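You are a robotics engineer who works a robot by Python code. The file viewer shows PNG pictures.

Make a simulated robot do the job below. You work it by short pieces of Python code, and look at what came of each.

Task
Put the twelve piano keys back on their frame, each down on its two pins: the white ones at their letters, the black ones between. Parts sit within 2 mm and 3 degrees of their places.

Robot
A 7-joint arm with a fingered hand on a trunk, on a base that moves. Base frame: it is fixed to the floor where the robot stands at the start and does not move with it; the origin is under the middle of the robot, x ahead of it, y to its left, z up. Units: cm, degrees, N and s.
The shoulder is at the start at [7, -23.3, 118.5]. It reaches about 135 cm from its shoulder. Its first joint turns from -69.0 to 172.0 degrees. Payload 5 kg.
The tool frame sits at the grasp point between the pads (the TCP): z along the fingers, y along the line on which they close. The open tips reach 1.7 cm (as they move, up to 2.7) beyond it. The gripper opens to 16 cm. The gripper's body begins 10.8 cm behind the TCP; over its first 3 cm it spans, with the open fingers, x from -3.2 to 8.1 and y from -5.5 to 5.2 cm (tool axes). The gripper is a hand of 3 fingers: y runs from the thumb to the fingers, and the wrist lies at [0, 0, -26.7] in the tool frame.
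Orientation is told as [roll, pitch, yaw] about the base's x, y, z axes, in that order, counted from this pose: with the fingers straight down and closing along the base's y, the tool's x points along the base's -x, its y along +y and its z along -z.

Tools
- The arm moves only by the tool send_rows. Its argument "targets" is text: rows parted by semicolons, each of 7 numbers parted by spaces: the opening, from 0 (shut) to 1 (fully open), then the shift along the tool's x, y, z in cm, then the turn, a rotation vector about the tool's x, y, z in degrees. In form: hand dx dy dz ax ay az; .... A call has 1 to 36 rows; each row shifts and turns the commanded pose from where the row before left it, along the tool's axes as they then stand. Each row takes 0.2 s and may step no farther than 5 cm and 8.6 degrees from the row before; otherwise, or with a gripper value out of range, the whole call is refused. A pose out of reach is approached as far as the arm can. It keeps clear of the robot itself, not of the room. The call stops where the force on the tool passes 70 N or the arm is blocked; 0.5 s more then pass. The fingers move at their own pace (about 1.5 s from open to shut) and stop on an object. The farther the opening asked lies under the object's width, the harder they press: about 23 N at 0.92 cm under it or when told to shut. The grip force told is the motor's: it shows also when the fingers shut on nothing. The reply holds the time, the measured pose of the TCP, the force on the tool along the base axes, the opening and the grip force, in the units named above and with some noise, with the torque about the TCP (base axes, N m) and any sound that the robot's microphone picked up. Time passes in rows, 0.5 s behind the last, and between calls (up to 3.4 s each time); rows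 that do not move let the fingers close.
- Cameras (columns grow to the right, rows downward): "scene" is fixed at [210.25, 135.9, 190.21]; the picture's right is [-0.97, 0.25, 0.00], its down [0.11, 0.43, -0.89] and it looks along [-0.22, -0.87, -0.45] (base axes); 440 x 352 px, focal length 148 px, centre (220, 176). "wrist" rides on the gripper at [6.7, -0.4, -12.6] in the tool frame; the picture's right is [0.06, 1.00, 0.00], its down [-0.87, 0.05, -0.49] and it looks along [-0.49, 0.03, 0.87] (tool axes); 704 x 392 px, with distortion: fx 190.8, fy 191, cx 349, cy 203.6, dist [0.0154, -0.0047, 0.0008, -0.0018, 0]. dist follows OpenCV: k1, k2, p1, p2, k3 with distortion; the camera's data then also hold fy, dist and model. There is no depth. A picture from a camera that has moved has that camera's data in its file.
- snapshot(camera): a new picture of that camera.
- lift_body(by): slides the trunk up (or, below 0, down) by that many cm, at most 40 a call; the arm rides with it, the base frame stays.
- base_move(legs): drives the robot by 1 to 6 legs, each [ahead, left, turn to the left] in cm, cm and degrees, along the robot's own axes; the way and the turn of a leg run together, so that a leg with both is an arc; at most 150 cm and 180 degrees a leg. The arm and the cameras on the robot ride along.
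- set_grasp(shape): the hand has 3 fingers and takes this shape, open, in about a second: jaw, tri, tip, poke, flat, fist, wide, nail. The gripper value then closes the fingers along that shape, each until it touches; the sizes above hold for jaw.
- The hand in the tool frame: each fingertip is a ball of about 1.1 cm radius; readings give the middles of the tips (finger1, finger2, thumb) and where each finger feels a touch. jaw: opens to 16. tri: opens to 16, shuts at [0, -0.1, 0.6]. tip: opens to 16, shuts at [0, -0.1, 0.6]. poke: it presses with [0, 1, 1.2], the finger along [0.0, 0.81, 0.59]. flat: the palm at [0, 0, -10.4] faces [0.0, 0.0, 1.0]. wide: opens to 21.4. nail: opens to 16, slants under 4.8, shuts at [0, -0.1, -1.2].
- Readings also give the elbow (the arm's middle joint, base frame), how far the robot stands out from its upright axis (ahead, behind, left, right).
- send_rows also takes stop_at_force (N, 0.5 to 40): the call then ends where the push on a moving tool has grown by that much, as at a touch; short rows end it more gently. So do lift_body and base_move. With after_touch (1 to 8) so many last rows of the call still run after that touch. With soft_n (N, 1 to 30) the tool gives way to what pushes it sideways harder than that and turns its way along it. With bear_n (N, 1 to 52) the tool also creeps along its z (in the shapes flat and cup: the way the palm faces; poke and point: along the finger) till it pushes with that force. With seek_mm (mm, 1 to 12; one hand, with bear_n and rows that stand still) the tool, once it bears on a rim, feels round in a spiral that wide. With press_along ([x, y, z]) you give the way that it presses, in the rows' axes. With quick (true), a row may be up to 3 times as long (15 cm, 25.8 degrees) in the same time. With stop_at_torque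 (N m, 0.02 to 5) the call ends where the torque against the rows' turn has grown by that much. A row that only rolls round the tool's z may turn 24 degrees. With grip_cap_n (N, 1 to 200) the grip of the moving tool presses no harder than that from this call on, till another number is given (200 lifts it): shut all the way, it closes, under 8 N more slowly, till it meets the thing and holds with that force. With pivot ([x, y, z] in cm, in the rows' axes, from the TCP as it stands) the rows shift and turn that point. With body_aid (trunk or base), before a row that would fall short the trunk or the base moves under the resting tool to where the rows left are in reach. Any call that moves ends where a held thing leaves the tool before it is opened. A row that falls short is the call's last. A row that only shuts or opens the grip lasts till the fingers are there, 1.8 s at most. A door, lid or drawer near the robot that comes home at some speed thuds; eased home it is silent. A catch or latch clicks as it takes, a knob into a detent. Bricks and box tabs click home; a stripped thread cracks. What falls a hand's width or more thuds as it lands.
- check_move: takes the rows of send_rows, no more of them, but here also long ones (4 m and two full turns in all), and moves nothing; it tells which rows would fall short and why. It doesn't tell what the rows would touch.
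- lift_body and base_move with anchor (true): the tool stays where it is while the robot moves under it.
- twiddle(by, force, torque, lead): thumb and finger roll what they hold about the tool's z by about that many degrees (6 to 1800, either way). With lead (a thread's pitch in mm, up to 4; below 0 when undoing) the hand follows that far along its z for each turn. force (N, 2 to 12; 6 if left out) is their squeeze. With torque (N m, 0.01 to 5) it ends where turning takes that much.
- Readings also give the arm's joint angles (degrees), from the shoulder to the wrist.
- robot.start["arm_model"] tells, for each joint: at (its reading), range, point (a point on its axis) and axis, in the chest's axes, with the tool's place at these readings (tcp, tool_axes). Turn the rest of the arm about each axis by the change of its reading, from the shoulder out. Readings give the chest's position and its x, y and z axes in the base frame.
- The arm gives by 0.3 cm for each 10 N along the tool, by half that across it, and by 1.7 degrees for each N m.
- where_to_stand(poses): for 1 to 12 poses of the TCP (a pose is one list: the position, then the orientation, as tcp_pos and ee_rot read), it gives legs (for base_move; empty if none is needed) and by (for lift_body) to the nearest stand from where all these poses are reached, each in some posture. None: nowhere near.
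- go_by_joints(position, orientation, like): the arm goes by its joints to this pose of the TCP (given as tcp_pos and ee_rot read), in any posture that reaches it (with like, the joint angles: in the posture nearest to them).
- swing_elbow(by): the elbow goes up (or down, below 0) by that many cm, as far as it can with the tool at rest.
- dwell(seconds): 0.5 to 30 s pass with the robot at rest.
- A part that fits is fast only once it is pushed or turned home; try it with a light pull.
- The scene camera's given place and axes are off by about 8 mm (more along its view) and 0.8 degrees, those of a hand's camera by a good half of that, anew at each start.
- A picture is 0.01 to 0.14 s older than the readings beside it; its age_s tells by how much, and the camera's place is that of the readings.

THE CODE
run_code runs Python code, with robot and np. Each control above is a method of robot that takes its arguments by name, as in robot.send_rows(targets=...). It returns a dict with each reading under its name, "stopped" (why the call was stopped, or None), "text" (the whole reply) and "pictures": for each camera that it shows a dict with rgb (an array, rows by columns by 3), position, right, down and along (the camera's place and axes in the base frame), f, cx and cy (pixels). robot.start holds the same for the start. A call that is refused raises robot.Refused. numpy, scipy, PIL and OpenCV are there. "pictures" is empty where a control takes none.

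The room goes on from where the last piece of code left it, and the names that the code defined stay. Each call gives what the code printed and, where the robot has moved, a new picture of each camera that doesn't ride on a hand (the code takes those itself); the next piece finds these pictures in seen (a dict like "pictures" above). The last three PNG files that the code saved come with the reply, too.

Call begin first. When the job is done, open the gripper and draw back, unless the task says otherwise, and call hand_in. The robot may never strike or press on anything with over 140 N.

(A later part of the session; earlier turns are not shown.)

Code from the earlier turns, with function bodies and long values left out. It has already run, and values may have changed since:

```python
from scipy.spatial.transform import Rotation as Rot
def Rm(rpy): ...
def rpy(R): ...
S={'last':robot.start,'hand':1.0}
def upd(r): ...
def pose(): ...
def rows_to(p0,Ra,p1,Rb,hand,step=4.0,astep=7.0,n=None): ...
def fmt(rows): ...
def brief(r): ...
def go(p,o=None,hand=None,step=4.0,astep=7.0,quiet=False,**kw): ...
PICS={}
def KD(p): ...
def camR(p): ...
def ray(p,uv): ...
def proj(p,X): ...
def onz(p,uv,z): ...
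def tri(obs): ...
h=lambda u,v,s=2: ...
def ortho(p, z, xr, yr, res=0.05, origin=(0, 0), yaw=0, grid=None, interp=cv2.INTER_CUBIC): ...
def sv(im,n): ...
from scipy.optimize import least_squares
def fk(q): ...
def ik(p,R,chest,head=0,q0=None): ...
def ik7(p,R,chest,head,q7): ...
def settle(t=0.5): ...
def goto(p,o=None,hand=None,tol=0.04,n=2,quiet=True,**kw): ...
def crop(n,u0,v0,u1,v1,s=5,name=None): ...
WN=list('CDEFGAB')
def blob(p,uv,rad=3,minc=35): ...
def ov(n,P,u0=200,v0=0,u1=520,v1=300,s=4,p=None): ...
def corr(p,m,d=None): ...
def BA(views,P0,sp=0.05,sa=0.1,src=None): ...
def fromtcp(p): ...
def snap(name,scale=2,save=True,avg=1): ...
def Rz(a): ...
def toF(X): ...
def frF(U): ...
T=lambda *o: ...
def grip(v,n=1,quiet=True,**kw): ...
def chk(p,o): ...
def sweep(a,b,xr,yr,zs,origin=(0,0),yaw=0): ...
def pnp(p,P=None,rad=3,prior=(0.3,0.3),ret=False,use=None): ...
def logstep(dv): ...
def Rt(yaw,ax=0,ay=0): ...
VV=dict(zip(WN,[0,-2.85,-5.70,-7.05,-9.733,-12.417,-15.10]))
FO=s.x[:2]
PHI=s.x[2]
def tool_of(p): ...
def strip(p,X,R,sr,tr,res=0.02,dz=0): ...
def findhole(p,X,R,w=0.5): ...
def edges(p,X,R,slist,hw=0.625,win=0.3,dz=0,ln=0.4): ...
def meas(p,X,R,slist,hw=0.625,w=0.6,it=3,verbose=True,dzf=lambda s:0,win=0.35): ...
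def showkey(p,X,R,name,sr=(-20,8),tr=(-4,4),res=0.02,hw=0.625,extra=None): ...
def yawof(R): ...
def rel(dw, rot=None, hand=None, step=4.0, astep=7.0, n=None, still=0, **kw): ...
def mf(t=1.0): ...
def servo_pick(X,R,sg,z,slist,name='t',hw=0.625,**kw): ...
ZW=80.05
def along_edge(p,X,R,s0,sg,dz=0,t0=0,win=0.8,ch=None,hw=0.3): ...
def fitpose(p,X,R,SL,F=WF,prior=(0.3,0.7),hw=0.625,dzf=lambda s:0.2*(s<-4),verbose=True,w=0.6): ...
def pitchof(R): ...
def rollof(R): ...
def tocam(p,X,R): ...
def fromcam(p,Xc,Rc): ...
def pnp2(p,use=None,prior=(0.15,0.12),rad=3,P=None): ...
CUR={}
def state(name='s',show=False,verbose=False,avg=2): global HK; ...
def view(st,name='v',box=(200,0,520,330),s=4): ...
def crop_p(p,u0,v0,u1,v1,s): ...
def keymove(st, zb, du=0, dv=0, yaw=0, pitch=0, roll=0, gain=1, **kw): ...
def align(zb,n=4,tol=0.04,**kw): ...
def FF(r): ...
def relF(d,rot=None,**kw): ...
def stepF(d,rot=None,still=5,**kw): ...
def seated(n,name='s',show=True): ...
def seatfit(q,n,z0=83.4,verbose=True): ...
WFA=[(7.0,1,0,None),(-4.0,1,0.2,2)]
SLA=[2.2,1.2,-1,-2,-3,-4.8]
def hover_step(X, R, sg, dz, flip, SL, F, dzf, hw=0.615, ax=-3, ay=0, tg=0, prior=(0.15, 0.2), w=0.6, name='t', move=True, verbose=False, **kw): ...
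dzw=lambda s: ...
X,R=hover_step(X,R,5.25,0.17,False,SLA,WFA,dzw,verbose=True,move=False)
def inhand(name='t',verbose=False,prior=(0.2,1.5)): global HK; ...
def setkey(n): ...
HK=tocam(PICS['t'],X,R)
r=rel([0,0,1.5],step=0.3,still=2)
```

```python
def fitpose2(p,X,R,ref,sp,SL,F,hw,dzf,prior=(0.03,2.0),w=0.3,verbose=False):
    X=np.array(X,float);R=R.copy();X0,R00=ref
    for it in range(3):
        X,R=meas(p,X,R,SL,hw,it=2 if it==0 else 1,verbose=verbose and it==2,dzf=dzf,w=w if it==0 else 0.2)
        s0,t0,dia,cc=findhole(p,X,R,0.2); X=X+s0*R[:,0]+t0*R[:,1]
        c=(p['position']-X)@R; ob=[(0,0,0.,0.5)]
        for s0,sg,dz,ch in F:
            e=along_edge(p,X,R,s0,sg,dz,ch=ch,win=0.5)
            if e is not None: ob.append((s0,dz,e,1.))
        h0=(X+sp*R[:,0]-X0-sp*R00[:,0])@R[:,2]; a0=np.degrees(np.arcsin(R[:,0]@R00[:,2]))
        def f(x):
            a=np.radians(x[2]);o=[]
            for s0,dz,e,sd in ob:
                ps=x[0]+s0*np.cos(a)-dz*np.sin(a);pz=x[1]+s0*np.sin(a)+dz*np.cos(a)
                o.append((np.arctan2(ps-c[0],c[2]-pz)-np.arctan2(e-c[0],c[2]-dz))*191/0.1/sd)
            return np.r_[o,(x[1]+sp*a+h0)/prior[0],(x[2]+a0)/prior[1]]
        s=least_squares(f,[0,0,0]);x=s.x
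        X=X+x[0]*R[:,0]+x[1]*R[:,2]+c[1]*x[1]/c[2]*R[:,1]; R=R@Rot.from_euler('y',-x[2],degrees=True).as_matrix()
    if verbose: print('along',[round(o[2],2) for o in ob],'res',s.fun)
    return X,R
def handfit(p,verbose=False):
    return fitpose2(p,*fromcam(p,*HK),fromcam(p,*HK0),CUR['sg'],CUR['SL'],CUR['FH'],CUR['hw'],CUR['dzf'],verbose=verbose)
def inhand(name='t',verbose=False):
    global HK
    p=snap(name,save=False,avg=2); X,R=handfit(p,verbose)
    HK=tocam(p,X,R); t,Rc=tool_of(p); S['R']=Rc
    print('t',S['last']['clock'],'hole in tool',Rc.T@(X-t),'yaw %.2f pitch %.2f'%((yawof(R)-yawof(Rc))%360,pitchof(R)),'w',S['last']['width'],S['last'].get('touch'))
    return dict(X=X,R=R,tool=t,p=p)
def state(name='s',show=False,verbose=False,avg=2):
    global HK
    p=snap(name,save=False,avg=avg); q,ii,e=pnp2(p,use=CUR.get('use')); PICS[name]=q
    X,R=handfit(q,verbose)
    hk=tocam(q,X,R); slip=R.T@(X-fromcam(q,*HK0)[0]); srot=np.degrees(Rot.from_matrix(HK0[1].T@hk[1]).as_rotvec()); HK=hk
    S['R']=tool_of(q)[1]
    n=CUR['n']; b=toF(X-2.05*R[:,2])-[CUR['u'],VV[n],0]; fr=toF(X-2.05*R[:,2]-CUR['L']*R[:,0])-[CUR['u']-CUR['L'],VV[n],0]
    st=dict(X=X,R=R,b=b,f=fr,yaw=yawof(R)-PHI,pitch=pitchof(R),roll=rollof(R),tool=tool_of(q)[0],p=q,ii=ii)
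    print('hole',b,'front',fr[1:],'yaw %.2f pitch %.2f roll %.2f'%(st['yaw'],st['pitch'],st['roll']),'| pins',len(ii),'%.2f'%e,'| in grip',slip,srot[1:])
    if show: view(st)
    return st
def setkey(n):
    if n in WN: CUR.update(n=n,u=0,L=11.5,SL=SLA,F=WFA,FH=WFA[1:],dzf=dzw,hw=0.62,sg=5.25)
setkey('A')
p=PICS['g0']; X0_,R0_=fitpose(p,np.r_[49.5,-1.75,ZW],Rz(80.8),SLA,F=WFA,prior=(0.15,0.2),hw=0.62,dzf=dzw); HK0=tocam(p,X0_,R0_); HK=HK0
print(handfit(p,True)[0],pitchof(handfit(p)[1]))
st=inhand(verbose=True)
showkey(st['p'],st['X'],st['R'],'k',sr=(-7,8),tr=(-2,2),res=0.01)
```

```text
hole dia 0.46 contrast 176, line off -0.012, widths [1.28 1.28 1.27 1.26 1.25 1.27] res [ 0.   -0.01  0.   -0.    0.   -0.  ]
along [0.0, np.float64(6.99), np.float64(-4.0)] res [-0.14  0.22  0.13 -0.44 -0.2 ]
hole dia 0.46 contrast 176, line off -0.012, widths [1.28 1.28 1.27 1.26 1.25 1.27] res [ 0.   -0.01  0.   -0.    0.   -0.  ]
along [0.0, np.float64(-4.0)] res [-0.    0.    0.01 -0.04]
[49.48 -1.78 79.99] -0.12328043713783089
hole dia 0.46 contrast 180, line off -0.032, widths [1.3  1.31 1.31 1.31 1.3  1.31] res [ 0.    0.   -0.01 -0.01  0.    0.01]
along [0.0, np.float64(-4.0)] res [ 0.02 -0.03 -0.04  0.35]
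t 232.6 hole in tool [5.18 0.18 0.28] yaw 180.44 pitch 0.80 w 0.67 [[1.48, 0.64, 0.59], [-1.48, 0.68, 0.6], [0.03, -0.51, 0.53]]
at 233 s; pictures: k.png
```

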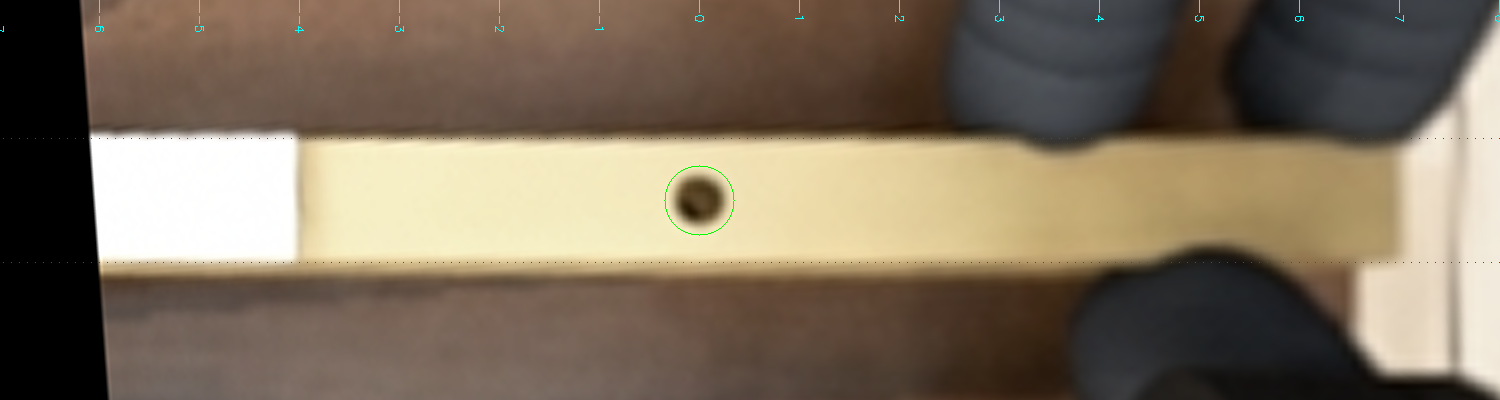

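```python
from scipy.special import ndtr
def prof3(p,X,R,s_,dz=0,ln=0.4,W=1.25,sidew=None,ch=1):
    im,ss,ts=strip(p,X,R,(s_-ln,s_+ln),(-1.25,1.25),dz=dz); g=im.astype(float)[...,ch].mean(0)
    c=(p['position']-X)@R; sg=np.sign(c[1]); t=ts*sg     # camera on the + side
    sw0=max(0.02,(abs(c[1])-W/2)*(2.05+dz)/(c[2]+2.05))
    def f(x,full=False):
        m,w,sw,b=x; a=ndtr((t-(m-w/2))/b);bb=ndtr((t-(m+w/2))/b);cc=ndtr((t-(m+w/2+sw))/b)
        A=np.c_[1-a,a-bb,bb-cc,cc,(1-a)*(t+0.6),cc*(t-0.7)]; co=np.linalg.lstsq(A,g,rcond=None)[0]
        if full: return co
        return np.r_[(A@co-g)/4,(w-W)/0.02,(sw-sw0)/0.05]
    s=least_squares(f,[0,W,sw0,0.04],bounds=([-.4,1,0.005,0.015],[.4,1.5,0.5,0.2])); m,w,sw,b=s.x
    return sg*m,w,sw,sw0,b,np.sqrt(np.mean(s.fun**2)),f(s.x,True)[:4]
for nm,(p,X,R) in {'table':(PICS['g0'],X0_,R0_),'hand':(st['p'],st['X'],st['R'])}.items():
    print(nm)
    for s_ in [2,1,-1,-2,-3,-4.7,-5.4]:
        o=prof3(p,X,R,s_,dzw(s_),ln=0.3); print(s_,'%.3f w %.3f side %.3f (%.3f) blur %.3f rms %.2f'%o[:6],o[6])
```

```text
table
2 0.018 w 1.237 side 0.087 (0.078) blur 0.056 rms 0.31 [ 10.34 195.13 114.67  38.78]
1 0.009 w 1.240 side 0.091 (0.078) blur 0.047 rms 0.34 [ 31.39 203.65 116.42  42.16]
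-1 0.010 w 1.247 side 0.075 (0.078) blur 0.041 rms 0.35 [ 40.63 216.   132.77  66.63]
-2 0.008 w 1.235 side 0.076 (0.078) blur 0.044 rms 0.33 [ 48.49 216.47 136.44  68.97]
-3 0.010 w 1.224 side 0.070 (0.078) blur 0.041 rms 0.40 [ 51.57 219.5  138.74  63.94]
-4.7 0.010 w 1.237 side 0.080 (0.086) blur 0.034 rms 0.50 [ 63.65 254.85 148.82  56.59]
-5.4 0.002 w 1.244 side 0.075 (0.086) blur 0.036 rms 0.36 [ 59.77 254.9  121.64  51.83]
hand
2 -0.000 w 1.244 side 0.132 (0.108) blur 0.049 rms 0.34 [ 30.74 208.56 137.92  65.31]
1 0.005 w 1.248 side 0.135 (0.108) blur 0.047 rms 0.31 [ 44.55 221.32 146.1   70.66]
-1 0.006 w 1.223 side 0.124 (0.108) blur 0.043 rms 0.53 [ 60.16 235.04 176.31  83.17]
-2 0.006 w 1.220 side 0.126 (0.108) blur 0.041 rms 0.54 [ 72.13 236.4  174.23  77.95]
-3 0.005 w 1.227 side 0.135 (0.108) blur 0.038 rms 0.49 [ 74.03 238.23 166.26  69.2 ]
-4.7 -0.001 w 1.265 side 0.128 (0.119) blur 0.036 rms 0.40 [ 86.97 254.82 160.45  57.98]
-5.4 0.002 w 1.251 side 0.133 (0.119) blur 0.032 rms 0.30 [ 80.57 254.72 162.39  55.63]
at 233 s; pictures: none, as the robot has not moved
```

```python
def refine(p,X,R,SL,dzf,verbose=False,W=1.24):
    o=np.array([prof3(p,X,R,s_,dzf(s_),ln=0.3,W=W)[:6] for s_ in SL]); ok=o[:,5]<max(1.0,2*np.median(o[:,5])); ss=np.array(SL)
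    f=least_squares(lambda x:(x[0]+x[1]*ss[ok]-o[ok,0])/0.008,[0,0],loss='soft_l1'); a,b=f.x
    c=(p['position']-X)@R; dl=np.median((o[:,2]-o[:,3])[ok]) if o[:,3].mean()>0.05 else 0
    rho=np.degrees(np.sign(c[1])*dl*(c[2]+2.05)/c[2]/2.05)
    if verbose: print('refine',o[:,0],'a %.3f dyaw %.2f droll %.2f'%(a,np.degrees(b),rho),o[:,5])
    return X+0.7*a*R[:,1],R@Rz(np.degrees(b))@Rot.from_euler('x',rho,degrees=True).as_matrix()
SLP=[2,1.1,-1,-1.8,-2.6,-3.3,-4.6,-5.3]
def handfit(p,verbose=False):
    X,R=fitpose2(p,*fromcam(p,*HK),fromcam(p,*HK0),CUR['sg'],CUR['SL'],CUR['FH'],CUR['hw'],CUR['dzf'],verbose=False)
    R00=fromcam(p,*HK0)[1]; y=np.cross(R00[:,2],R[:,0]); y/=np.linalg.norm(y); R=np.c_[R[:,0],y,np.cross(R[:,0],y)]
    return refine(p,X,R,CUR.get('SLP',SLP),CUR['dzf'],verbose)
st=inhand(verbose=True); print(rollof(st['R']))
r=rel([0,0,7.5],step=1.0,still=2); st=inhand(verbose=True)
# turn about the middle of the key so that it stays over the table
r=keymove(st,87.3,step=1.6,astep=2.5) if False else None
def carry(st,zb,nrows=34,**kw):
    n=CUR['n']; Rg=Rz(PHI)@Rot.from_euler('y',-kw.get('pitch',0),degrees=True).as_matrix(); dR=Rg@st['R'].T
    B=st['X']-2.05*st['R'][:,2]; tn=frF([CUR['u'],VV[n]+kw.get('dv',0),zb])+dR@(st['tool']-B)
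    Ra=S['R']; rv=Rot.from_matrix(dR).as_rotvec()
    if 'turn' in kw and np.sign(rv[2])!=kw['turn']: rv=rv*(1-2*np.pi/np.linalg.norm(rv))
    u=np.linspace(0,1,nrows+1); w=0.5*(1-np.cos(np.pi*u))*0.7+0.3*u; rows=[]
    for a,b in zip(w[:-1],w[1:]):
        Rc=Rot.from_rotvec(rv*a).as_matrix()@Ra; rows.append([S['hand'],*(Rc.T@(tn-st['tool'])*(b-a)),*np.degrees(Rc.T@rv*(b-a))])
    rows+=[[S['hand'],0,0,0,0,0,0]]*2
    t=robot.check_move(targets=fmt(rows))['text']
    if 'every row is in reach' not in t: print(t); raise Exception('reach')
    r=upd(robot.send_rows(targets=fmt(rows))); S['R']=dR@Ra; brief(r); return r
carry(st,86.8); settle(0.5)
st=state(show=True,verbose=True)
```

```text
refine [ 0.    0.    0.01  0.    0.    0.   -0.   -0.  ] a 0.003 dyaw 0.04 droll -0.76 [0.32 0.31 0.49 0.46 0.38 0.42 0.34 0.3 ]
t 232.6 hole in tool [5.18 0.18 0.26] yaw 180.46 pitch 0.61 w 0.67 [[1.48, 0.64, 0.59], [-1.48, 0.68, 0.6], [0.03, -0.51, 0.53]]
-0.8374201924023146
refine [-0.02 -0.01 -0.   -0.01 -0.01 -0.01 -0.01 -0.01] a -0.011 dyaw -0.03 droll -0.61 [0.35 0.29 0.72 0.64 0.55 0.63 0.72 0.5 ]
t 234.8 hole in tool [5.18 0.18 0.26] yaw 180.43 pitch 0.65 w 0.67 [[1.52, 0.74, 0.54], [-1.47, 0.67, 0.62], [-0.07, -0.54, 0.52]]
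t 242.7 pos [66.43, -62.82, 89.14] rot [3.4, 0.4, -10.0] F [-0.7, -0.2, 0.1] M [-0.03, -0.04, 0.0] w 0.67 g 15.5 stop None
refine [-0.01  0.   -0.01 -0.01 -0.02 -0.01 -0.02 -0.03] a -0.007 dyaw 0.18 droll -0.86 [0.45 0.4  0.42 0.34 0.37 0.41 0.26 0.24]
hole [-0.39 -0.33 86.7 ] front [-0.3  86.57] yaw -0.18 pitch 0.61 roll -0.55 | pins 8 0.11 | in grip [ 0.02  0.25 -0.09] [-0.93  0.29]
at 243 s; pictures: scene, v.png
```

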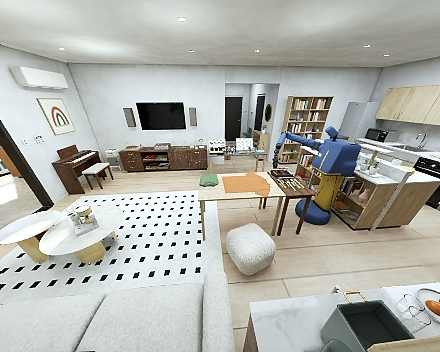

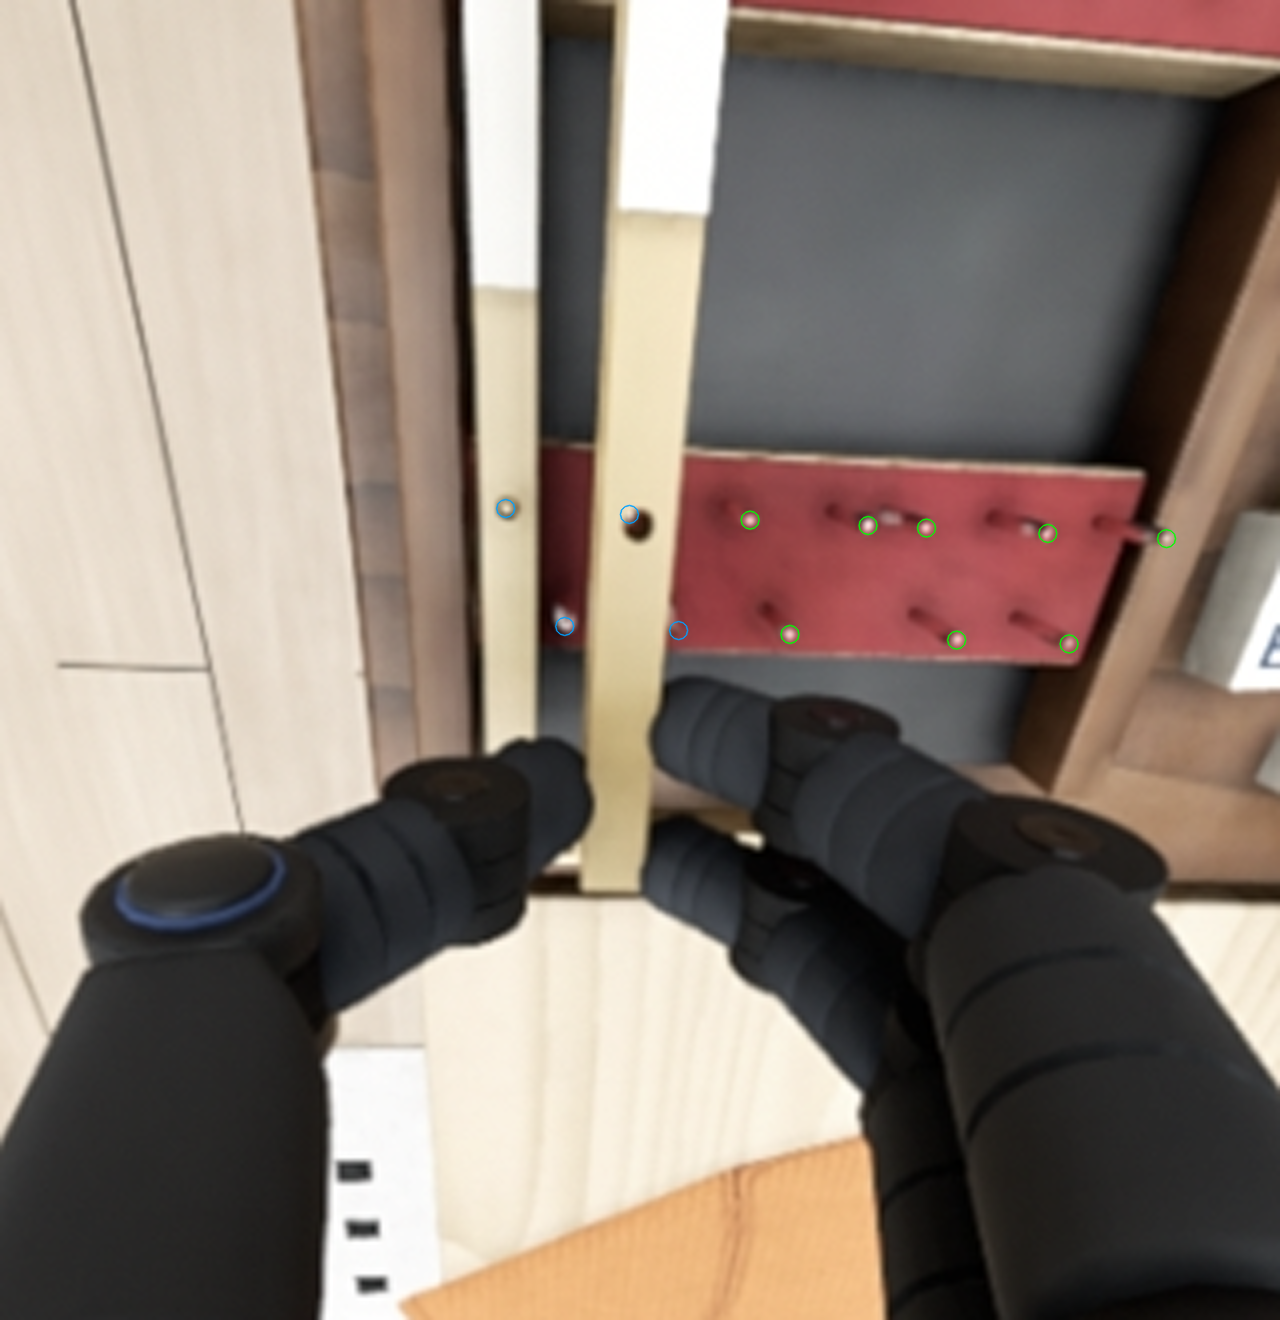

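```python
def align(zb,n=5,tol=0.06,**kw):
    st=state()
    for i in range(n):
        e=max(abs(st['b'][0]-kw.get('du',0)),abs(st['b'][1]-kw.get('dv',0)))
        if e<tol and abs(st['yaw']-kw.get('yaw',0))<0.2 and abs(st['b'][2]-zb)<0.15 and abs(st['pitch']-kw.get('pitch',0))<0.5 and abs(st['roll'])<0.5: break
        big=abs(st['b'][2]-zb)>0.3
        r=keymove(st,zb,step=0.5,gain=1.0 if big else 0.7,**kw); st=state()
    return st
r=keymove(st,85.2,yaw=-0.4,pitch=1,step=0.5)
st=align(84.45,yaw=-0.4,pitch=1)
F0=FF(settle(2)); print(F0)
def stepK(st,zb,gain=1,**kw):
    r=keymove(st,zb,gain=gain,still=5,step=0.15,astep=0.5,**kw); F=FF(r)-F0; print('F',F,'M',np.array(r['moment'])@Rz(PHI),r['stopped'] or '',[t for t in (r.get('touch') or []) if t and t[2]>1.0]); return state(avg=1),F
for i in range(4):
    st,F=stepF([0,0,-0.2])
    if F[2]>1.2 or st['pitch']>2.2: break
view(st)
```

```text
hole [ 0.02  0.15 85.19] front [ 0.27 84.93] yaw -0.58 pitch 1.29 roll 0.56 | pins 7 0.10 | in grip [ 0.01  0.25 -0.12] [-1.23  0.24]
hole [-0.12  0.01 84.45] front [ 0.13 84.28] yaw -0.55 pitch 0.83 roll 0.41 | pins 8 0.07 | in grip [ 0.01  0.25 -0.12] [-1.29  0.29]
hole [ 0.01 -0.06 84.49] front [-0.07 84.3 ] yaw 0.04 pitch 0.95 roll -0.15 | pins 9 0.21 | in grip [ 0.01  0.25 -0.13] [-1.34  0.32]
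hole [ 0.01 -0.   84.57] front [ 0.1  84.41] yaw -0.50 pitch 0.81 roll -0.19 | pins 8 0.13 | in grip [ 0.01  0.25 -0.11] [-1.17  0.3 ]
[ 0.05 -0.06 -0.48]
F [-0.22  0.13  0.1 ] M [-0.04 -0.07 -0.01] 
hole [ 0.03  0.03 84.24] front [ 0.14 84.07] yaw -0.54 pitch 0.82 roll -0.02 | pins 7 0.08 | in grip [ 0.01  0.25 -0.12] [-1.26  0.28]
F [-0.16  0.01  0.11] M [ 0.01 -0.06  0.  ] 
hole [ 0.04  0.11 84.06] front [ 0.2  83.89] yaw -0.45 pitch 0.83 roll -0.11 | pins 8 0.16 | in grip [ 0.01  0.25 -0.11] [-1.21  0.28]
F [-0.16 -0.21 -0.2 ] M [-0.   -0.05 -0.01] 
hole [ 0.03  0.01 83.9 ] front [ 0.13 83.73] yaw -0.56 pitch 0.85 roll -0.29 | pins 8 0.07 | in grip [ 0.01  0.25 -0.11] [-1.16  0.23]
F [-0.09  0.3  -0.15] M [-0.02 -0.03  0.  ] 
hole [ 0.04  0.04 83.71] front [ 0.12 83.61] yaw -0.41 pitch 0.51 roll -0.14 | pins 7 0.07 | in grip [ 0.01  0.23 -0.08] [-0.89  0.42]
at 255 s; pictures: scene, v.png
```

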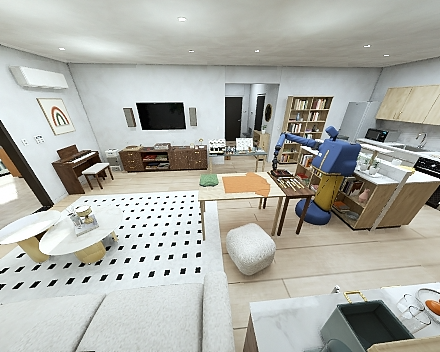

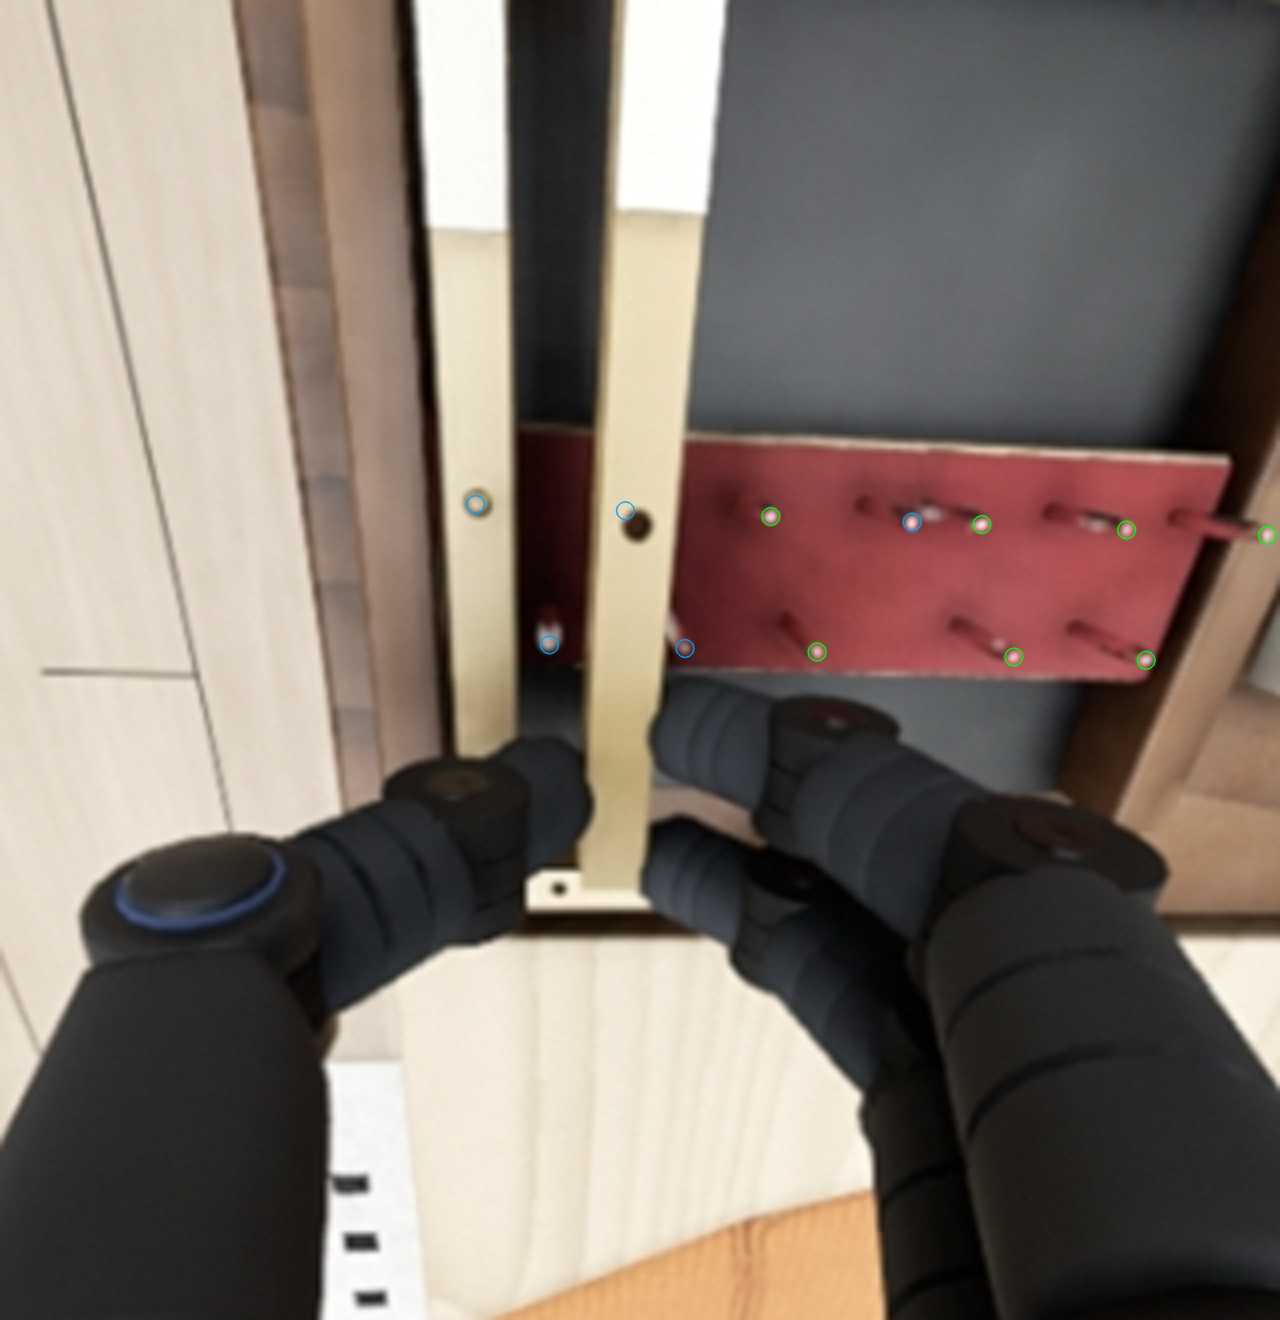

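```python
st,F=stepF([0,0,-0.2])
st,F=stepK(st,83.35,du=0.02,dv=0.02,yaw=-0.2,pitch=2.0)
st,F=stepK(st,83.25,du=0.02,dv=0.02,yaw=0.0,pitch=2.8)
view(st)
```

```text
F [-0.36 -0.04  0.08] M [ 0.01 -0.04  0.  ] 
hole [ 0.05  0.05 83.54] front [ 0.1  83.45] yaw -0.26 pitch 0.45 roll -0.34 | pins 8 0.21 | in grip [ 0.01  0.22 -0.08] [-0.85  0.44]
F [-0.04  0.21  0.12] M [-0.01 -0.07  0.  ]  []
hole [-0.04 -0.05 83.26] front [ 0.02 82.79] yaw -0.35 pitch 2.35 roll 0.35 | pins 8 0.09 | in grip [ 0.01  0.22 -0.09] [-0.98  0.58]
F [-1.27 -0.04  0.09] M [-0.03 -0.01  0.02]  []
hole [ 0.05 -0.   83.24] front [-0.11 82.74] yaw 0.52 pitch 2.49 roll -0.34 | pins 7 0.16 | in grip [ 0.01  0.19 -0.07] [-0.72  0.83]
at 260 s; pictures: scene, v.png
```

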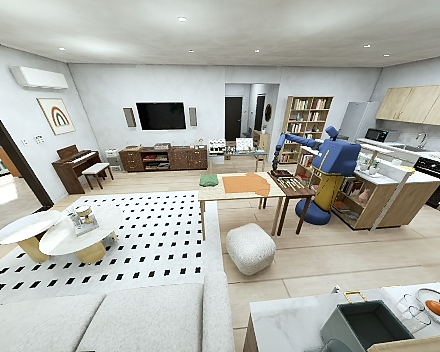

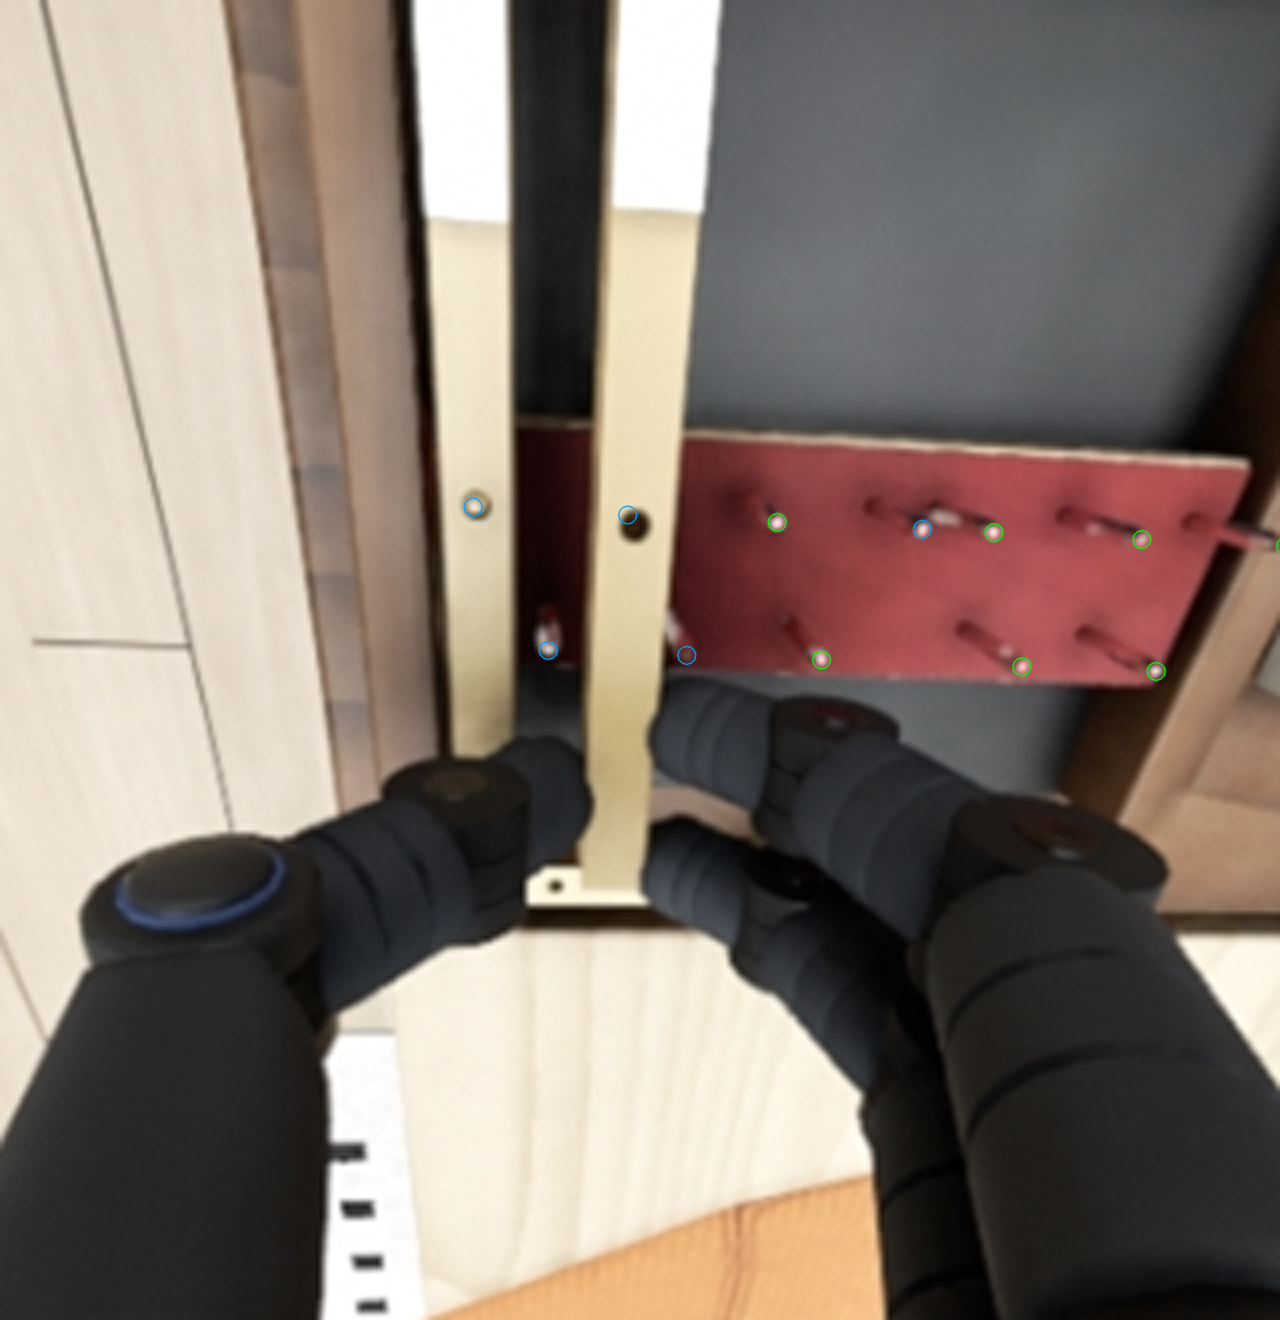

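```python
st,F=stepK(st,83.24,gain=0.6,du=-0.03,dv=0.0,yaw=0.0,pitch=2.8)
for i in range(3):
    st,F=stepF([0,0,-0.15]); print(S['last'].get('touch'))
    if F[2]>1.0: break
view(st)
```

```text
F [-1.33 -0.07 -0.05] M [-0.02 -0.01  0.01]  []
hole [ 0.04 -0.   83.25] front [-0.03 82.7 ] yaw 0.15 pitch 2.72 roll -0.28 | pins 8 0.13 | in grip [ 0.01  0.19 -0.07] [-0.69  0.83]
F [-0.25  0.04  0.33] M [-0.04 -0.05  0.  ] 
hole [-0.04  0.03 83.1 ] front [ 0.04 82.52] yaw -0.01 pitch 2.89 roll -0.13 | pins 7 0.06 | in grip [ 0.01  0.2  -0.08] [-0.8   0.71]
[[1.54, 0.71, 0.55], [-1.54, 0.71, 0.63], [0.01, -0.52, 0.44]]
F [-0.05 -0.36  0.22] M [ 0.01 -0.06  0.05] 
hole [-0.02  0.04 82.91] front [ 0.01 82.3 ] yaw 0.17 pitch 3.00 roll -0.24 | pins 6 0.14 | in grip [ 0.01  0.2  -0.09] [-0.92  0.79]
[[1.44, 0.67, 0.66], [-1.54, 0.77, 0.54], [-0.04, -0.49, 0.53]]
F [ 0.08 -0.06  0.28] M [ 0.04 -0.03 -0.02] 
hole [-0.01 -0.01 82.68] front [-0.   82.06] yaw -0.06 pitch 3.11 roll -0.12 | pins 7 0.15 | in grip [ 0.01  0.2  -0.09] [-0.92  0.72]
[[1.55, 0.65, 0.59], [-1.49, 0.69, 0.62], [-0.05, -0.45, 0.5]]
at 265 s; pictures: scene, v.png
```

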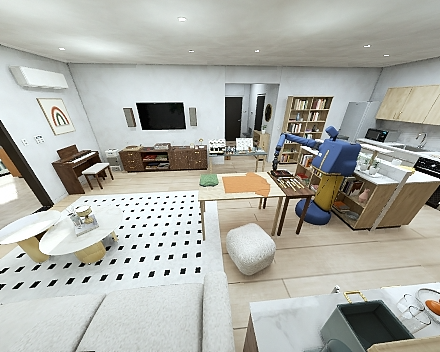

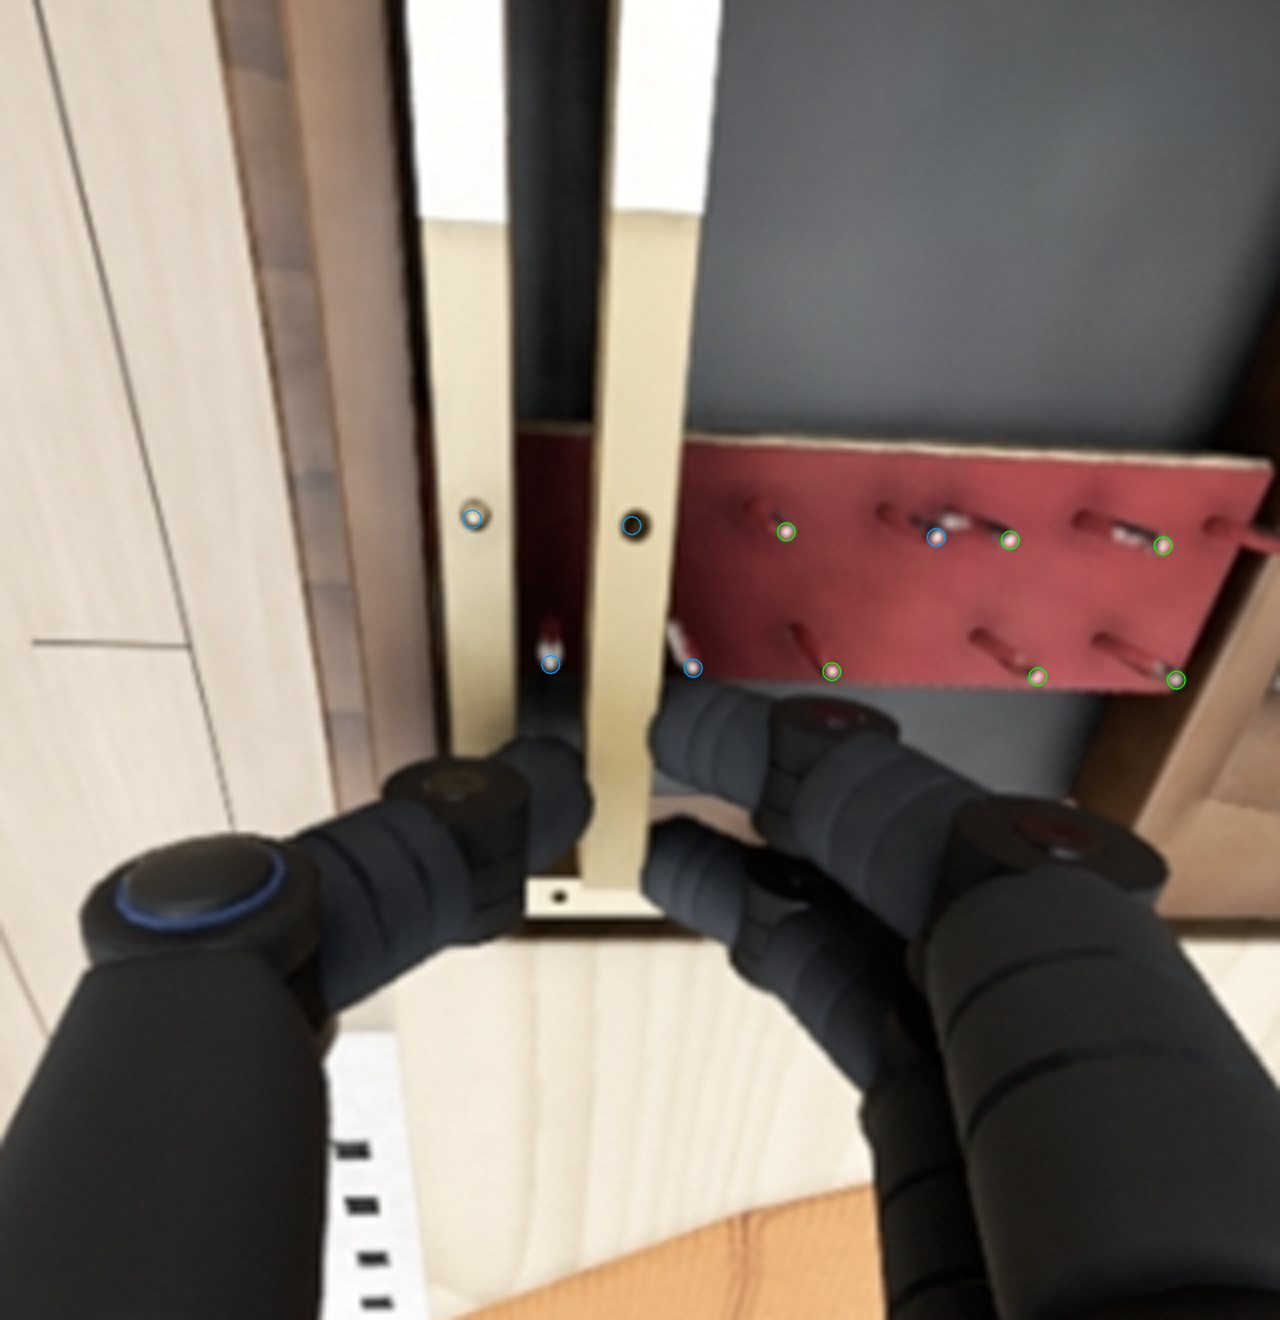

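```python
r=grip(0.11,3); brief(r); print([l for l in r['text'].split('\n') if 'sound' in l or 'hear' in l or 'touch' in l]); r=settle(0.5); brief(r)
r=rel([0,0,3],step=0.7,hand=0.11); 
def inspect(keys,u=-8,v=-8,z=90,name='t'):
    S['R']=None; go(frF([u,v,z]),Rt(PHI),hand=0.7,quiet=True); settle(0.7)
    p=snap(name,save=False,avg=2); q,ii,e=pnp2(p); PICS[name]=q; print('pins',len(ii),e)
    for n in keys: seatfit(q,n)
    sv(ortho(q,83.6,(-21,9),(-19,4),0.03,FO,PHI),'o1'); return q
q=inspect(['B','A'],u=-3,v=-11,z=94)
```

```text
t 266.6 pos [66.75, -62.41, 85.27] rot [3.7, -1.9, -10.2] F [0.6, 3.1, 3.7] M [0.02, -0.04, -0.02] w 1.65 g 0.0 stop None
['touch: [-, -, [0.68, -2.26, 1.53]]']
t 267.1 pos [66.67, -62.53, 85.57] rot [3.7, -1.9, -10.2] F [0.5, 4.6, 3.9] M [0.0, 0.02, -0.02] w 1.45 g 0.0 stop None
pins 14 0.10768698706685934
B top at hole [ 0.   -0.   83.63] pitch 0.03 res [0. 0. 0.]
A top at hole [-0.    0.   83.99] pitch 3.26 res [-0.  0.  0.]
at 270 s; pictures: scene, o1.png
```

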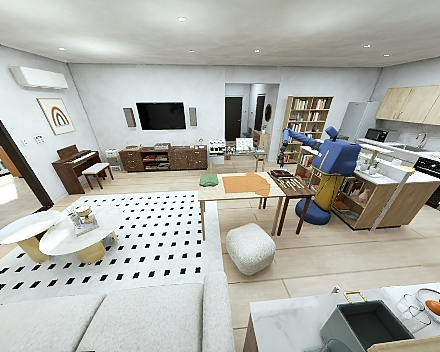

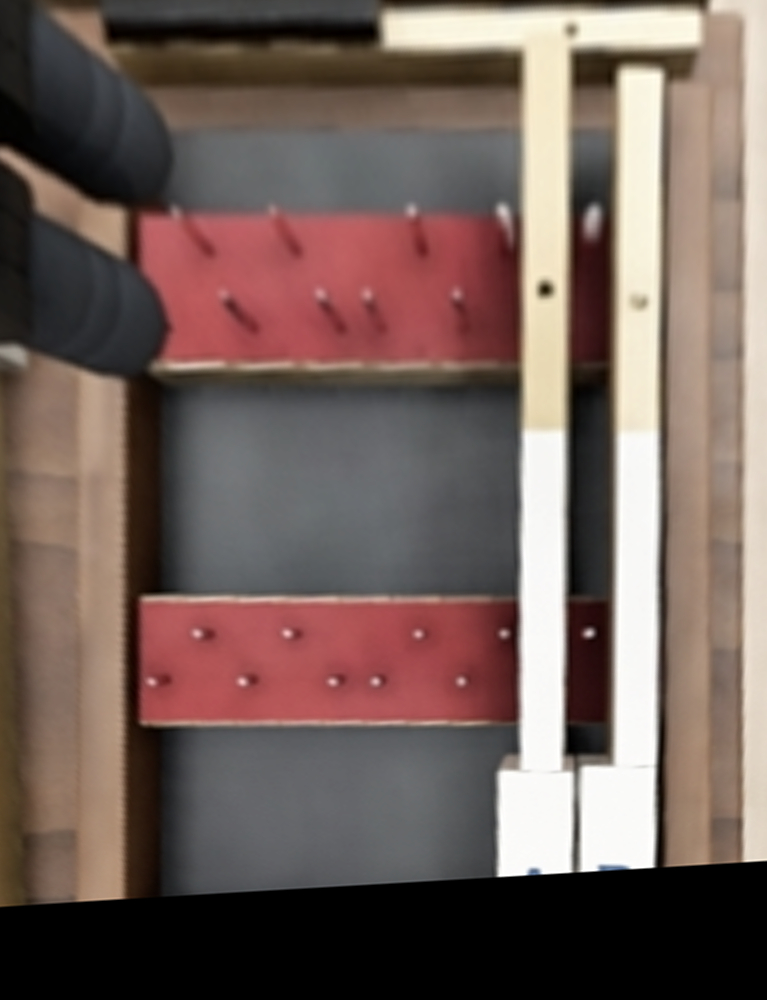

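```python
def press(n,u=-3.0,ztop=83.5,zhi=1.6,fmax=4.0,dv=0,ax=-8,show=True):
    S['R']=None
    go(frF([u,VV[n]+2.3+dv,ztop+2.2+zhi+1.2]),Rt(PHI,ax),hand=0.16,quiet=True); settle(0.5)
    p=snap('t',save=False); q,ii,e=pnp2(p); t,Rc=tool_of(q); S['R']=Rc
    r=rel(frF([u,VV[n]+2.3+dv,ztop+2.2+zhi])-t,still=5); f0=FF(r); z=ztop+zhi
    while z>ztop-0.45:
        dz=0.25 if z>ztop+0.3 else 0.12
        r=rel([0,0,-dz],still=3); z-=dz; F=FF(r)-f0; print('%.2f'%z,F,r.get('touch'))
        if F[2]>fmax: break
    p=snap('t',save=False); q,ii,e=pnp2(p); PICS['t']=q; print('tool',toF(tool_of(q)[0]))
    if show: view(dict(p=q,ii=ii))
    r=rel([0,0,2.5],step=1)
press('A')
q=inspect(['B','A'],u=-3,v=-11,z=94)
```

```text
84.85 [-0.05 -0.33  0.07] None
84.60 [-0.31  0.11 -0.2 ] None
84.35 [-0.12 -0.29 -0.43] None
84.10 [-0.42 -0.21 -0.36] None
83.85 [-0.45 -0.   -0.16] None
83.60 [-0.21 -0.68 -0.13] None
83.48 [-0.12 -0.08  1.55] [None, None, [-0.32, -2.67, 1.91]]
83.36 [-0.74 -0.29  3.9 ] [None, None, [-0.17, -2.72, 1.83]]
83.24 [-0.72 -0.18  6.22] [None, None, [-0.1, -2.71, 1.98]]
tool [ -2.9  -10.38  85.75]
pins 16 0.1379399600906342
B top at hole [ 0.   -0.   83.62] pitch -0.18 res [-0.  0.  0.]
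A top at hole [ 0.    0.   83.66] pitch -0.29 res [0. 0. 0.]
at 284 s; pictures: scene, v.png, o1.png
```

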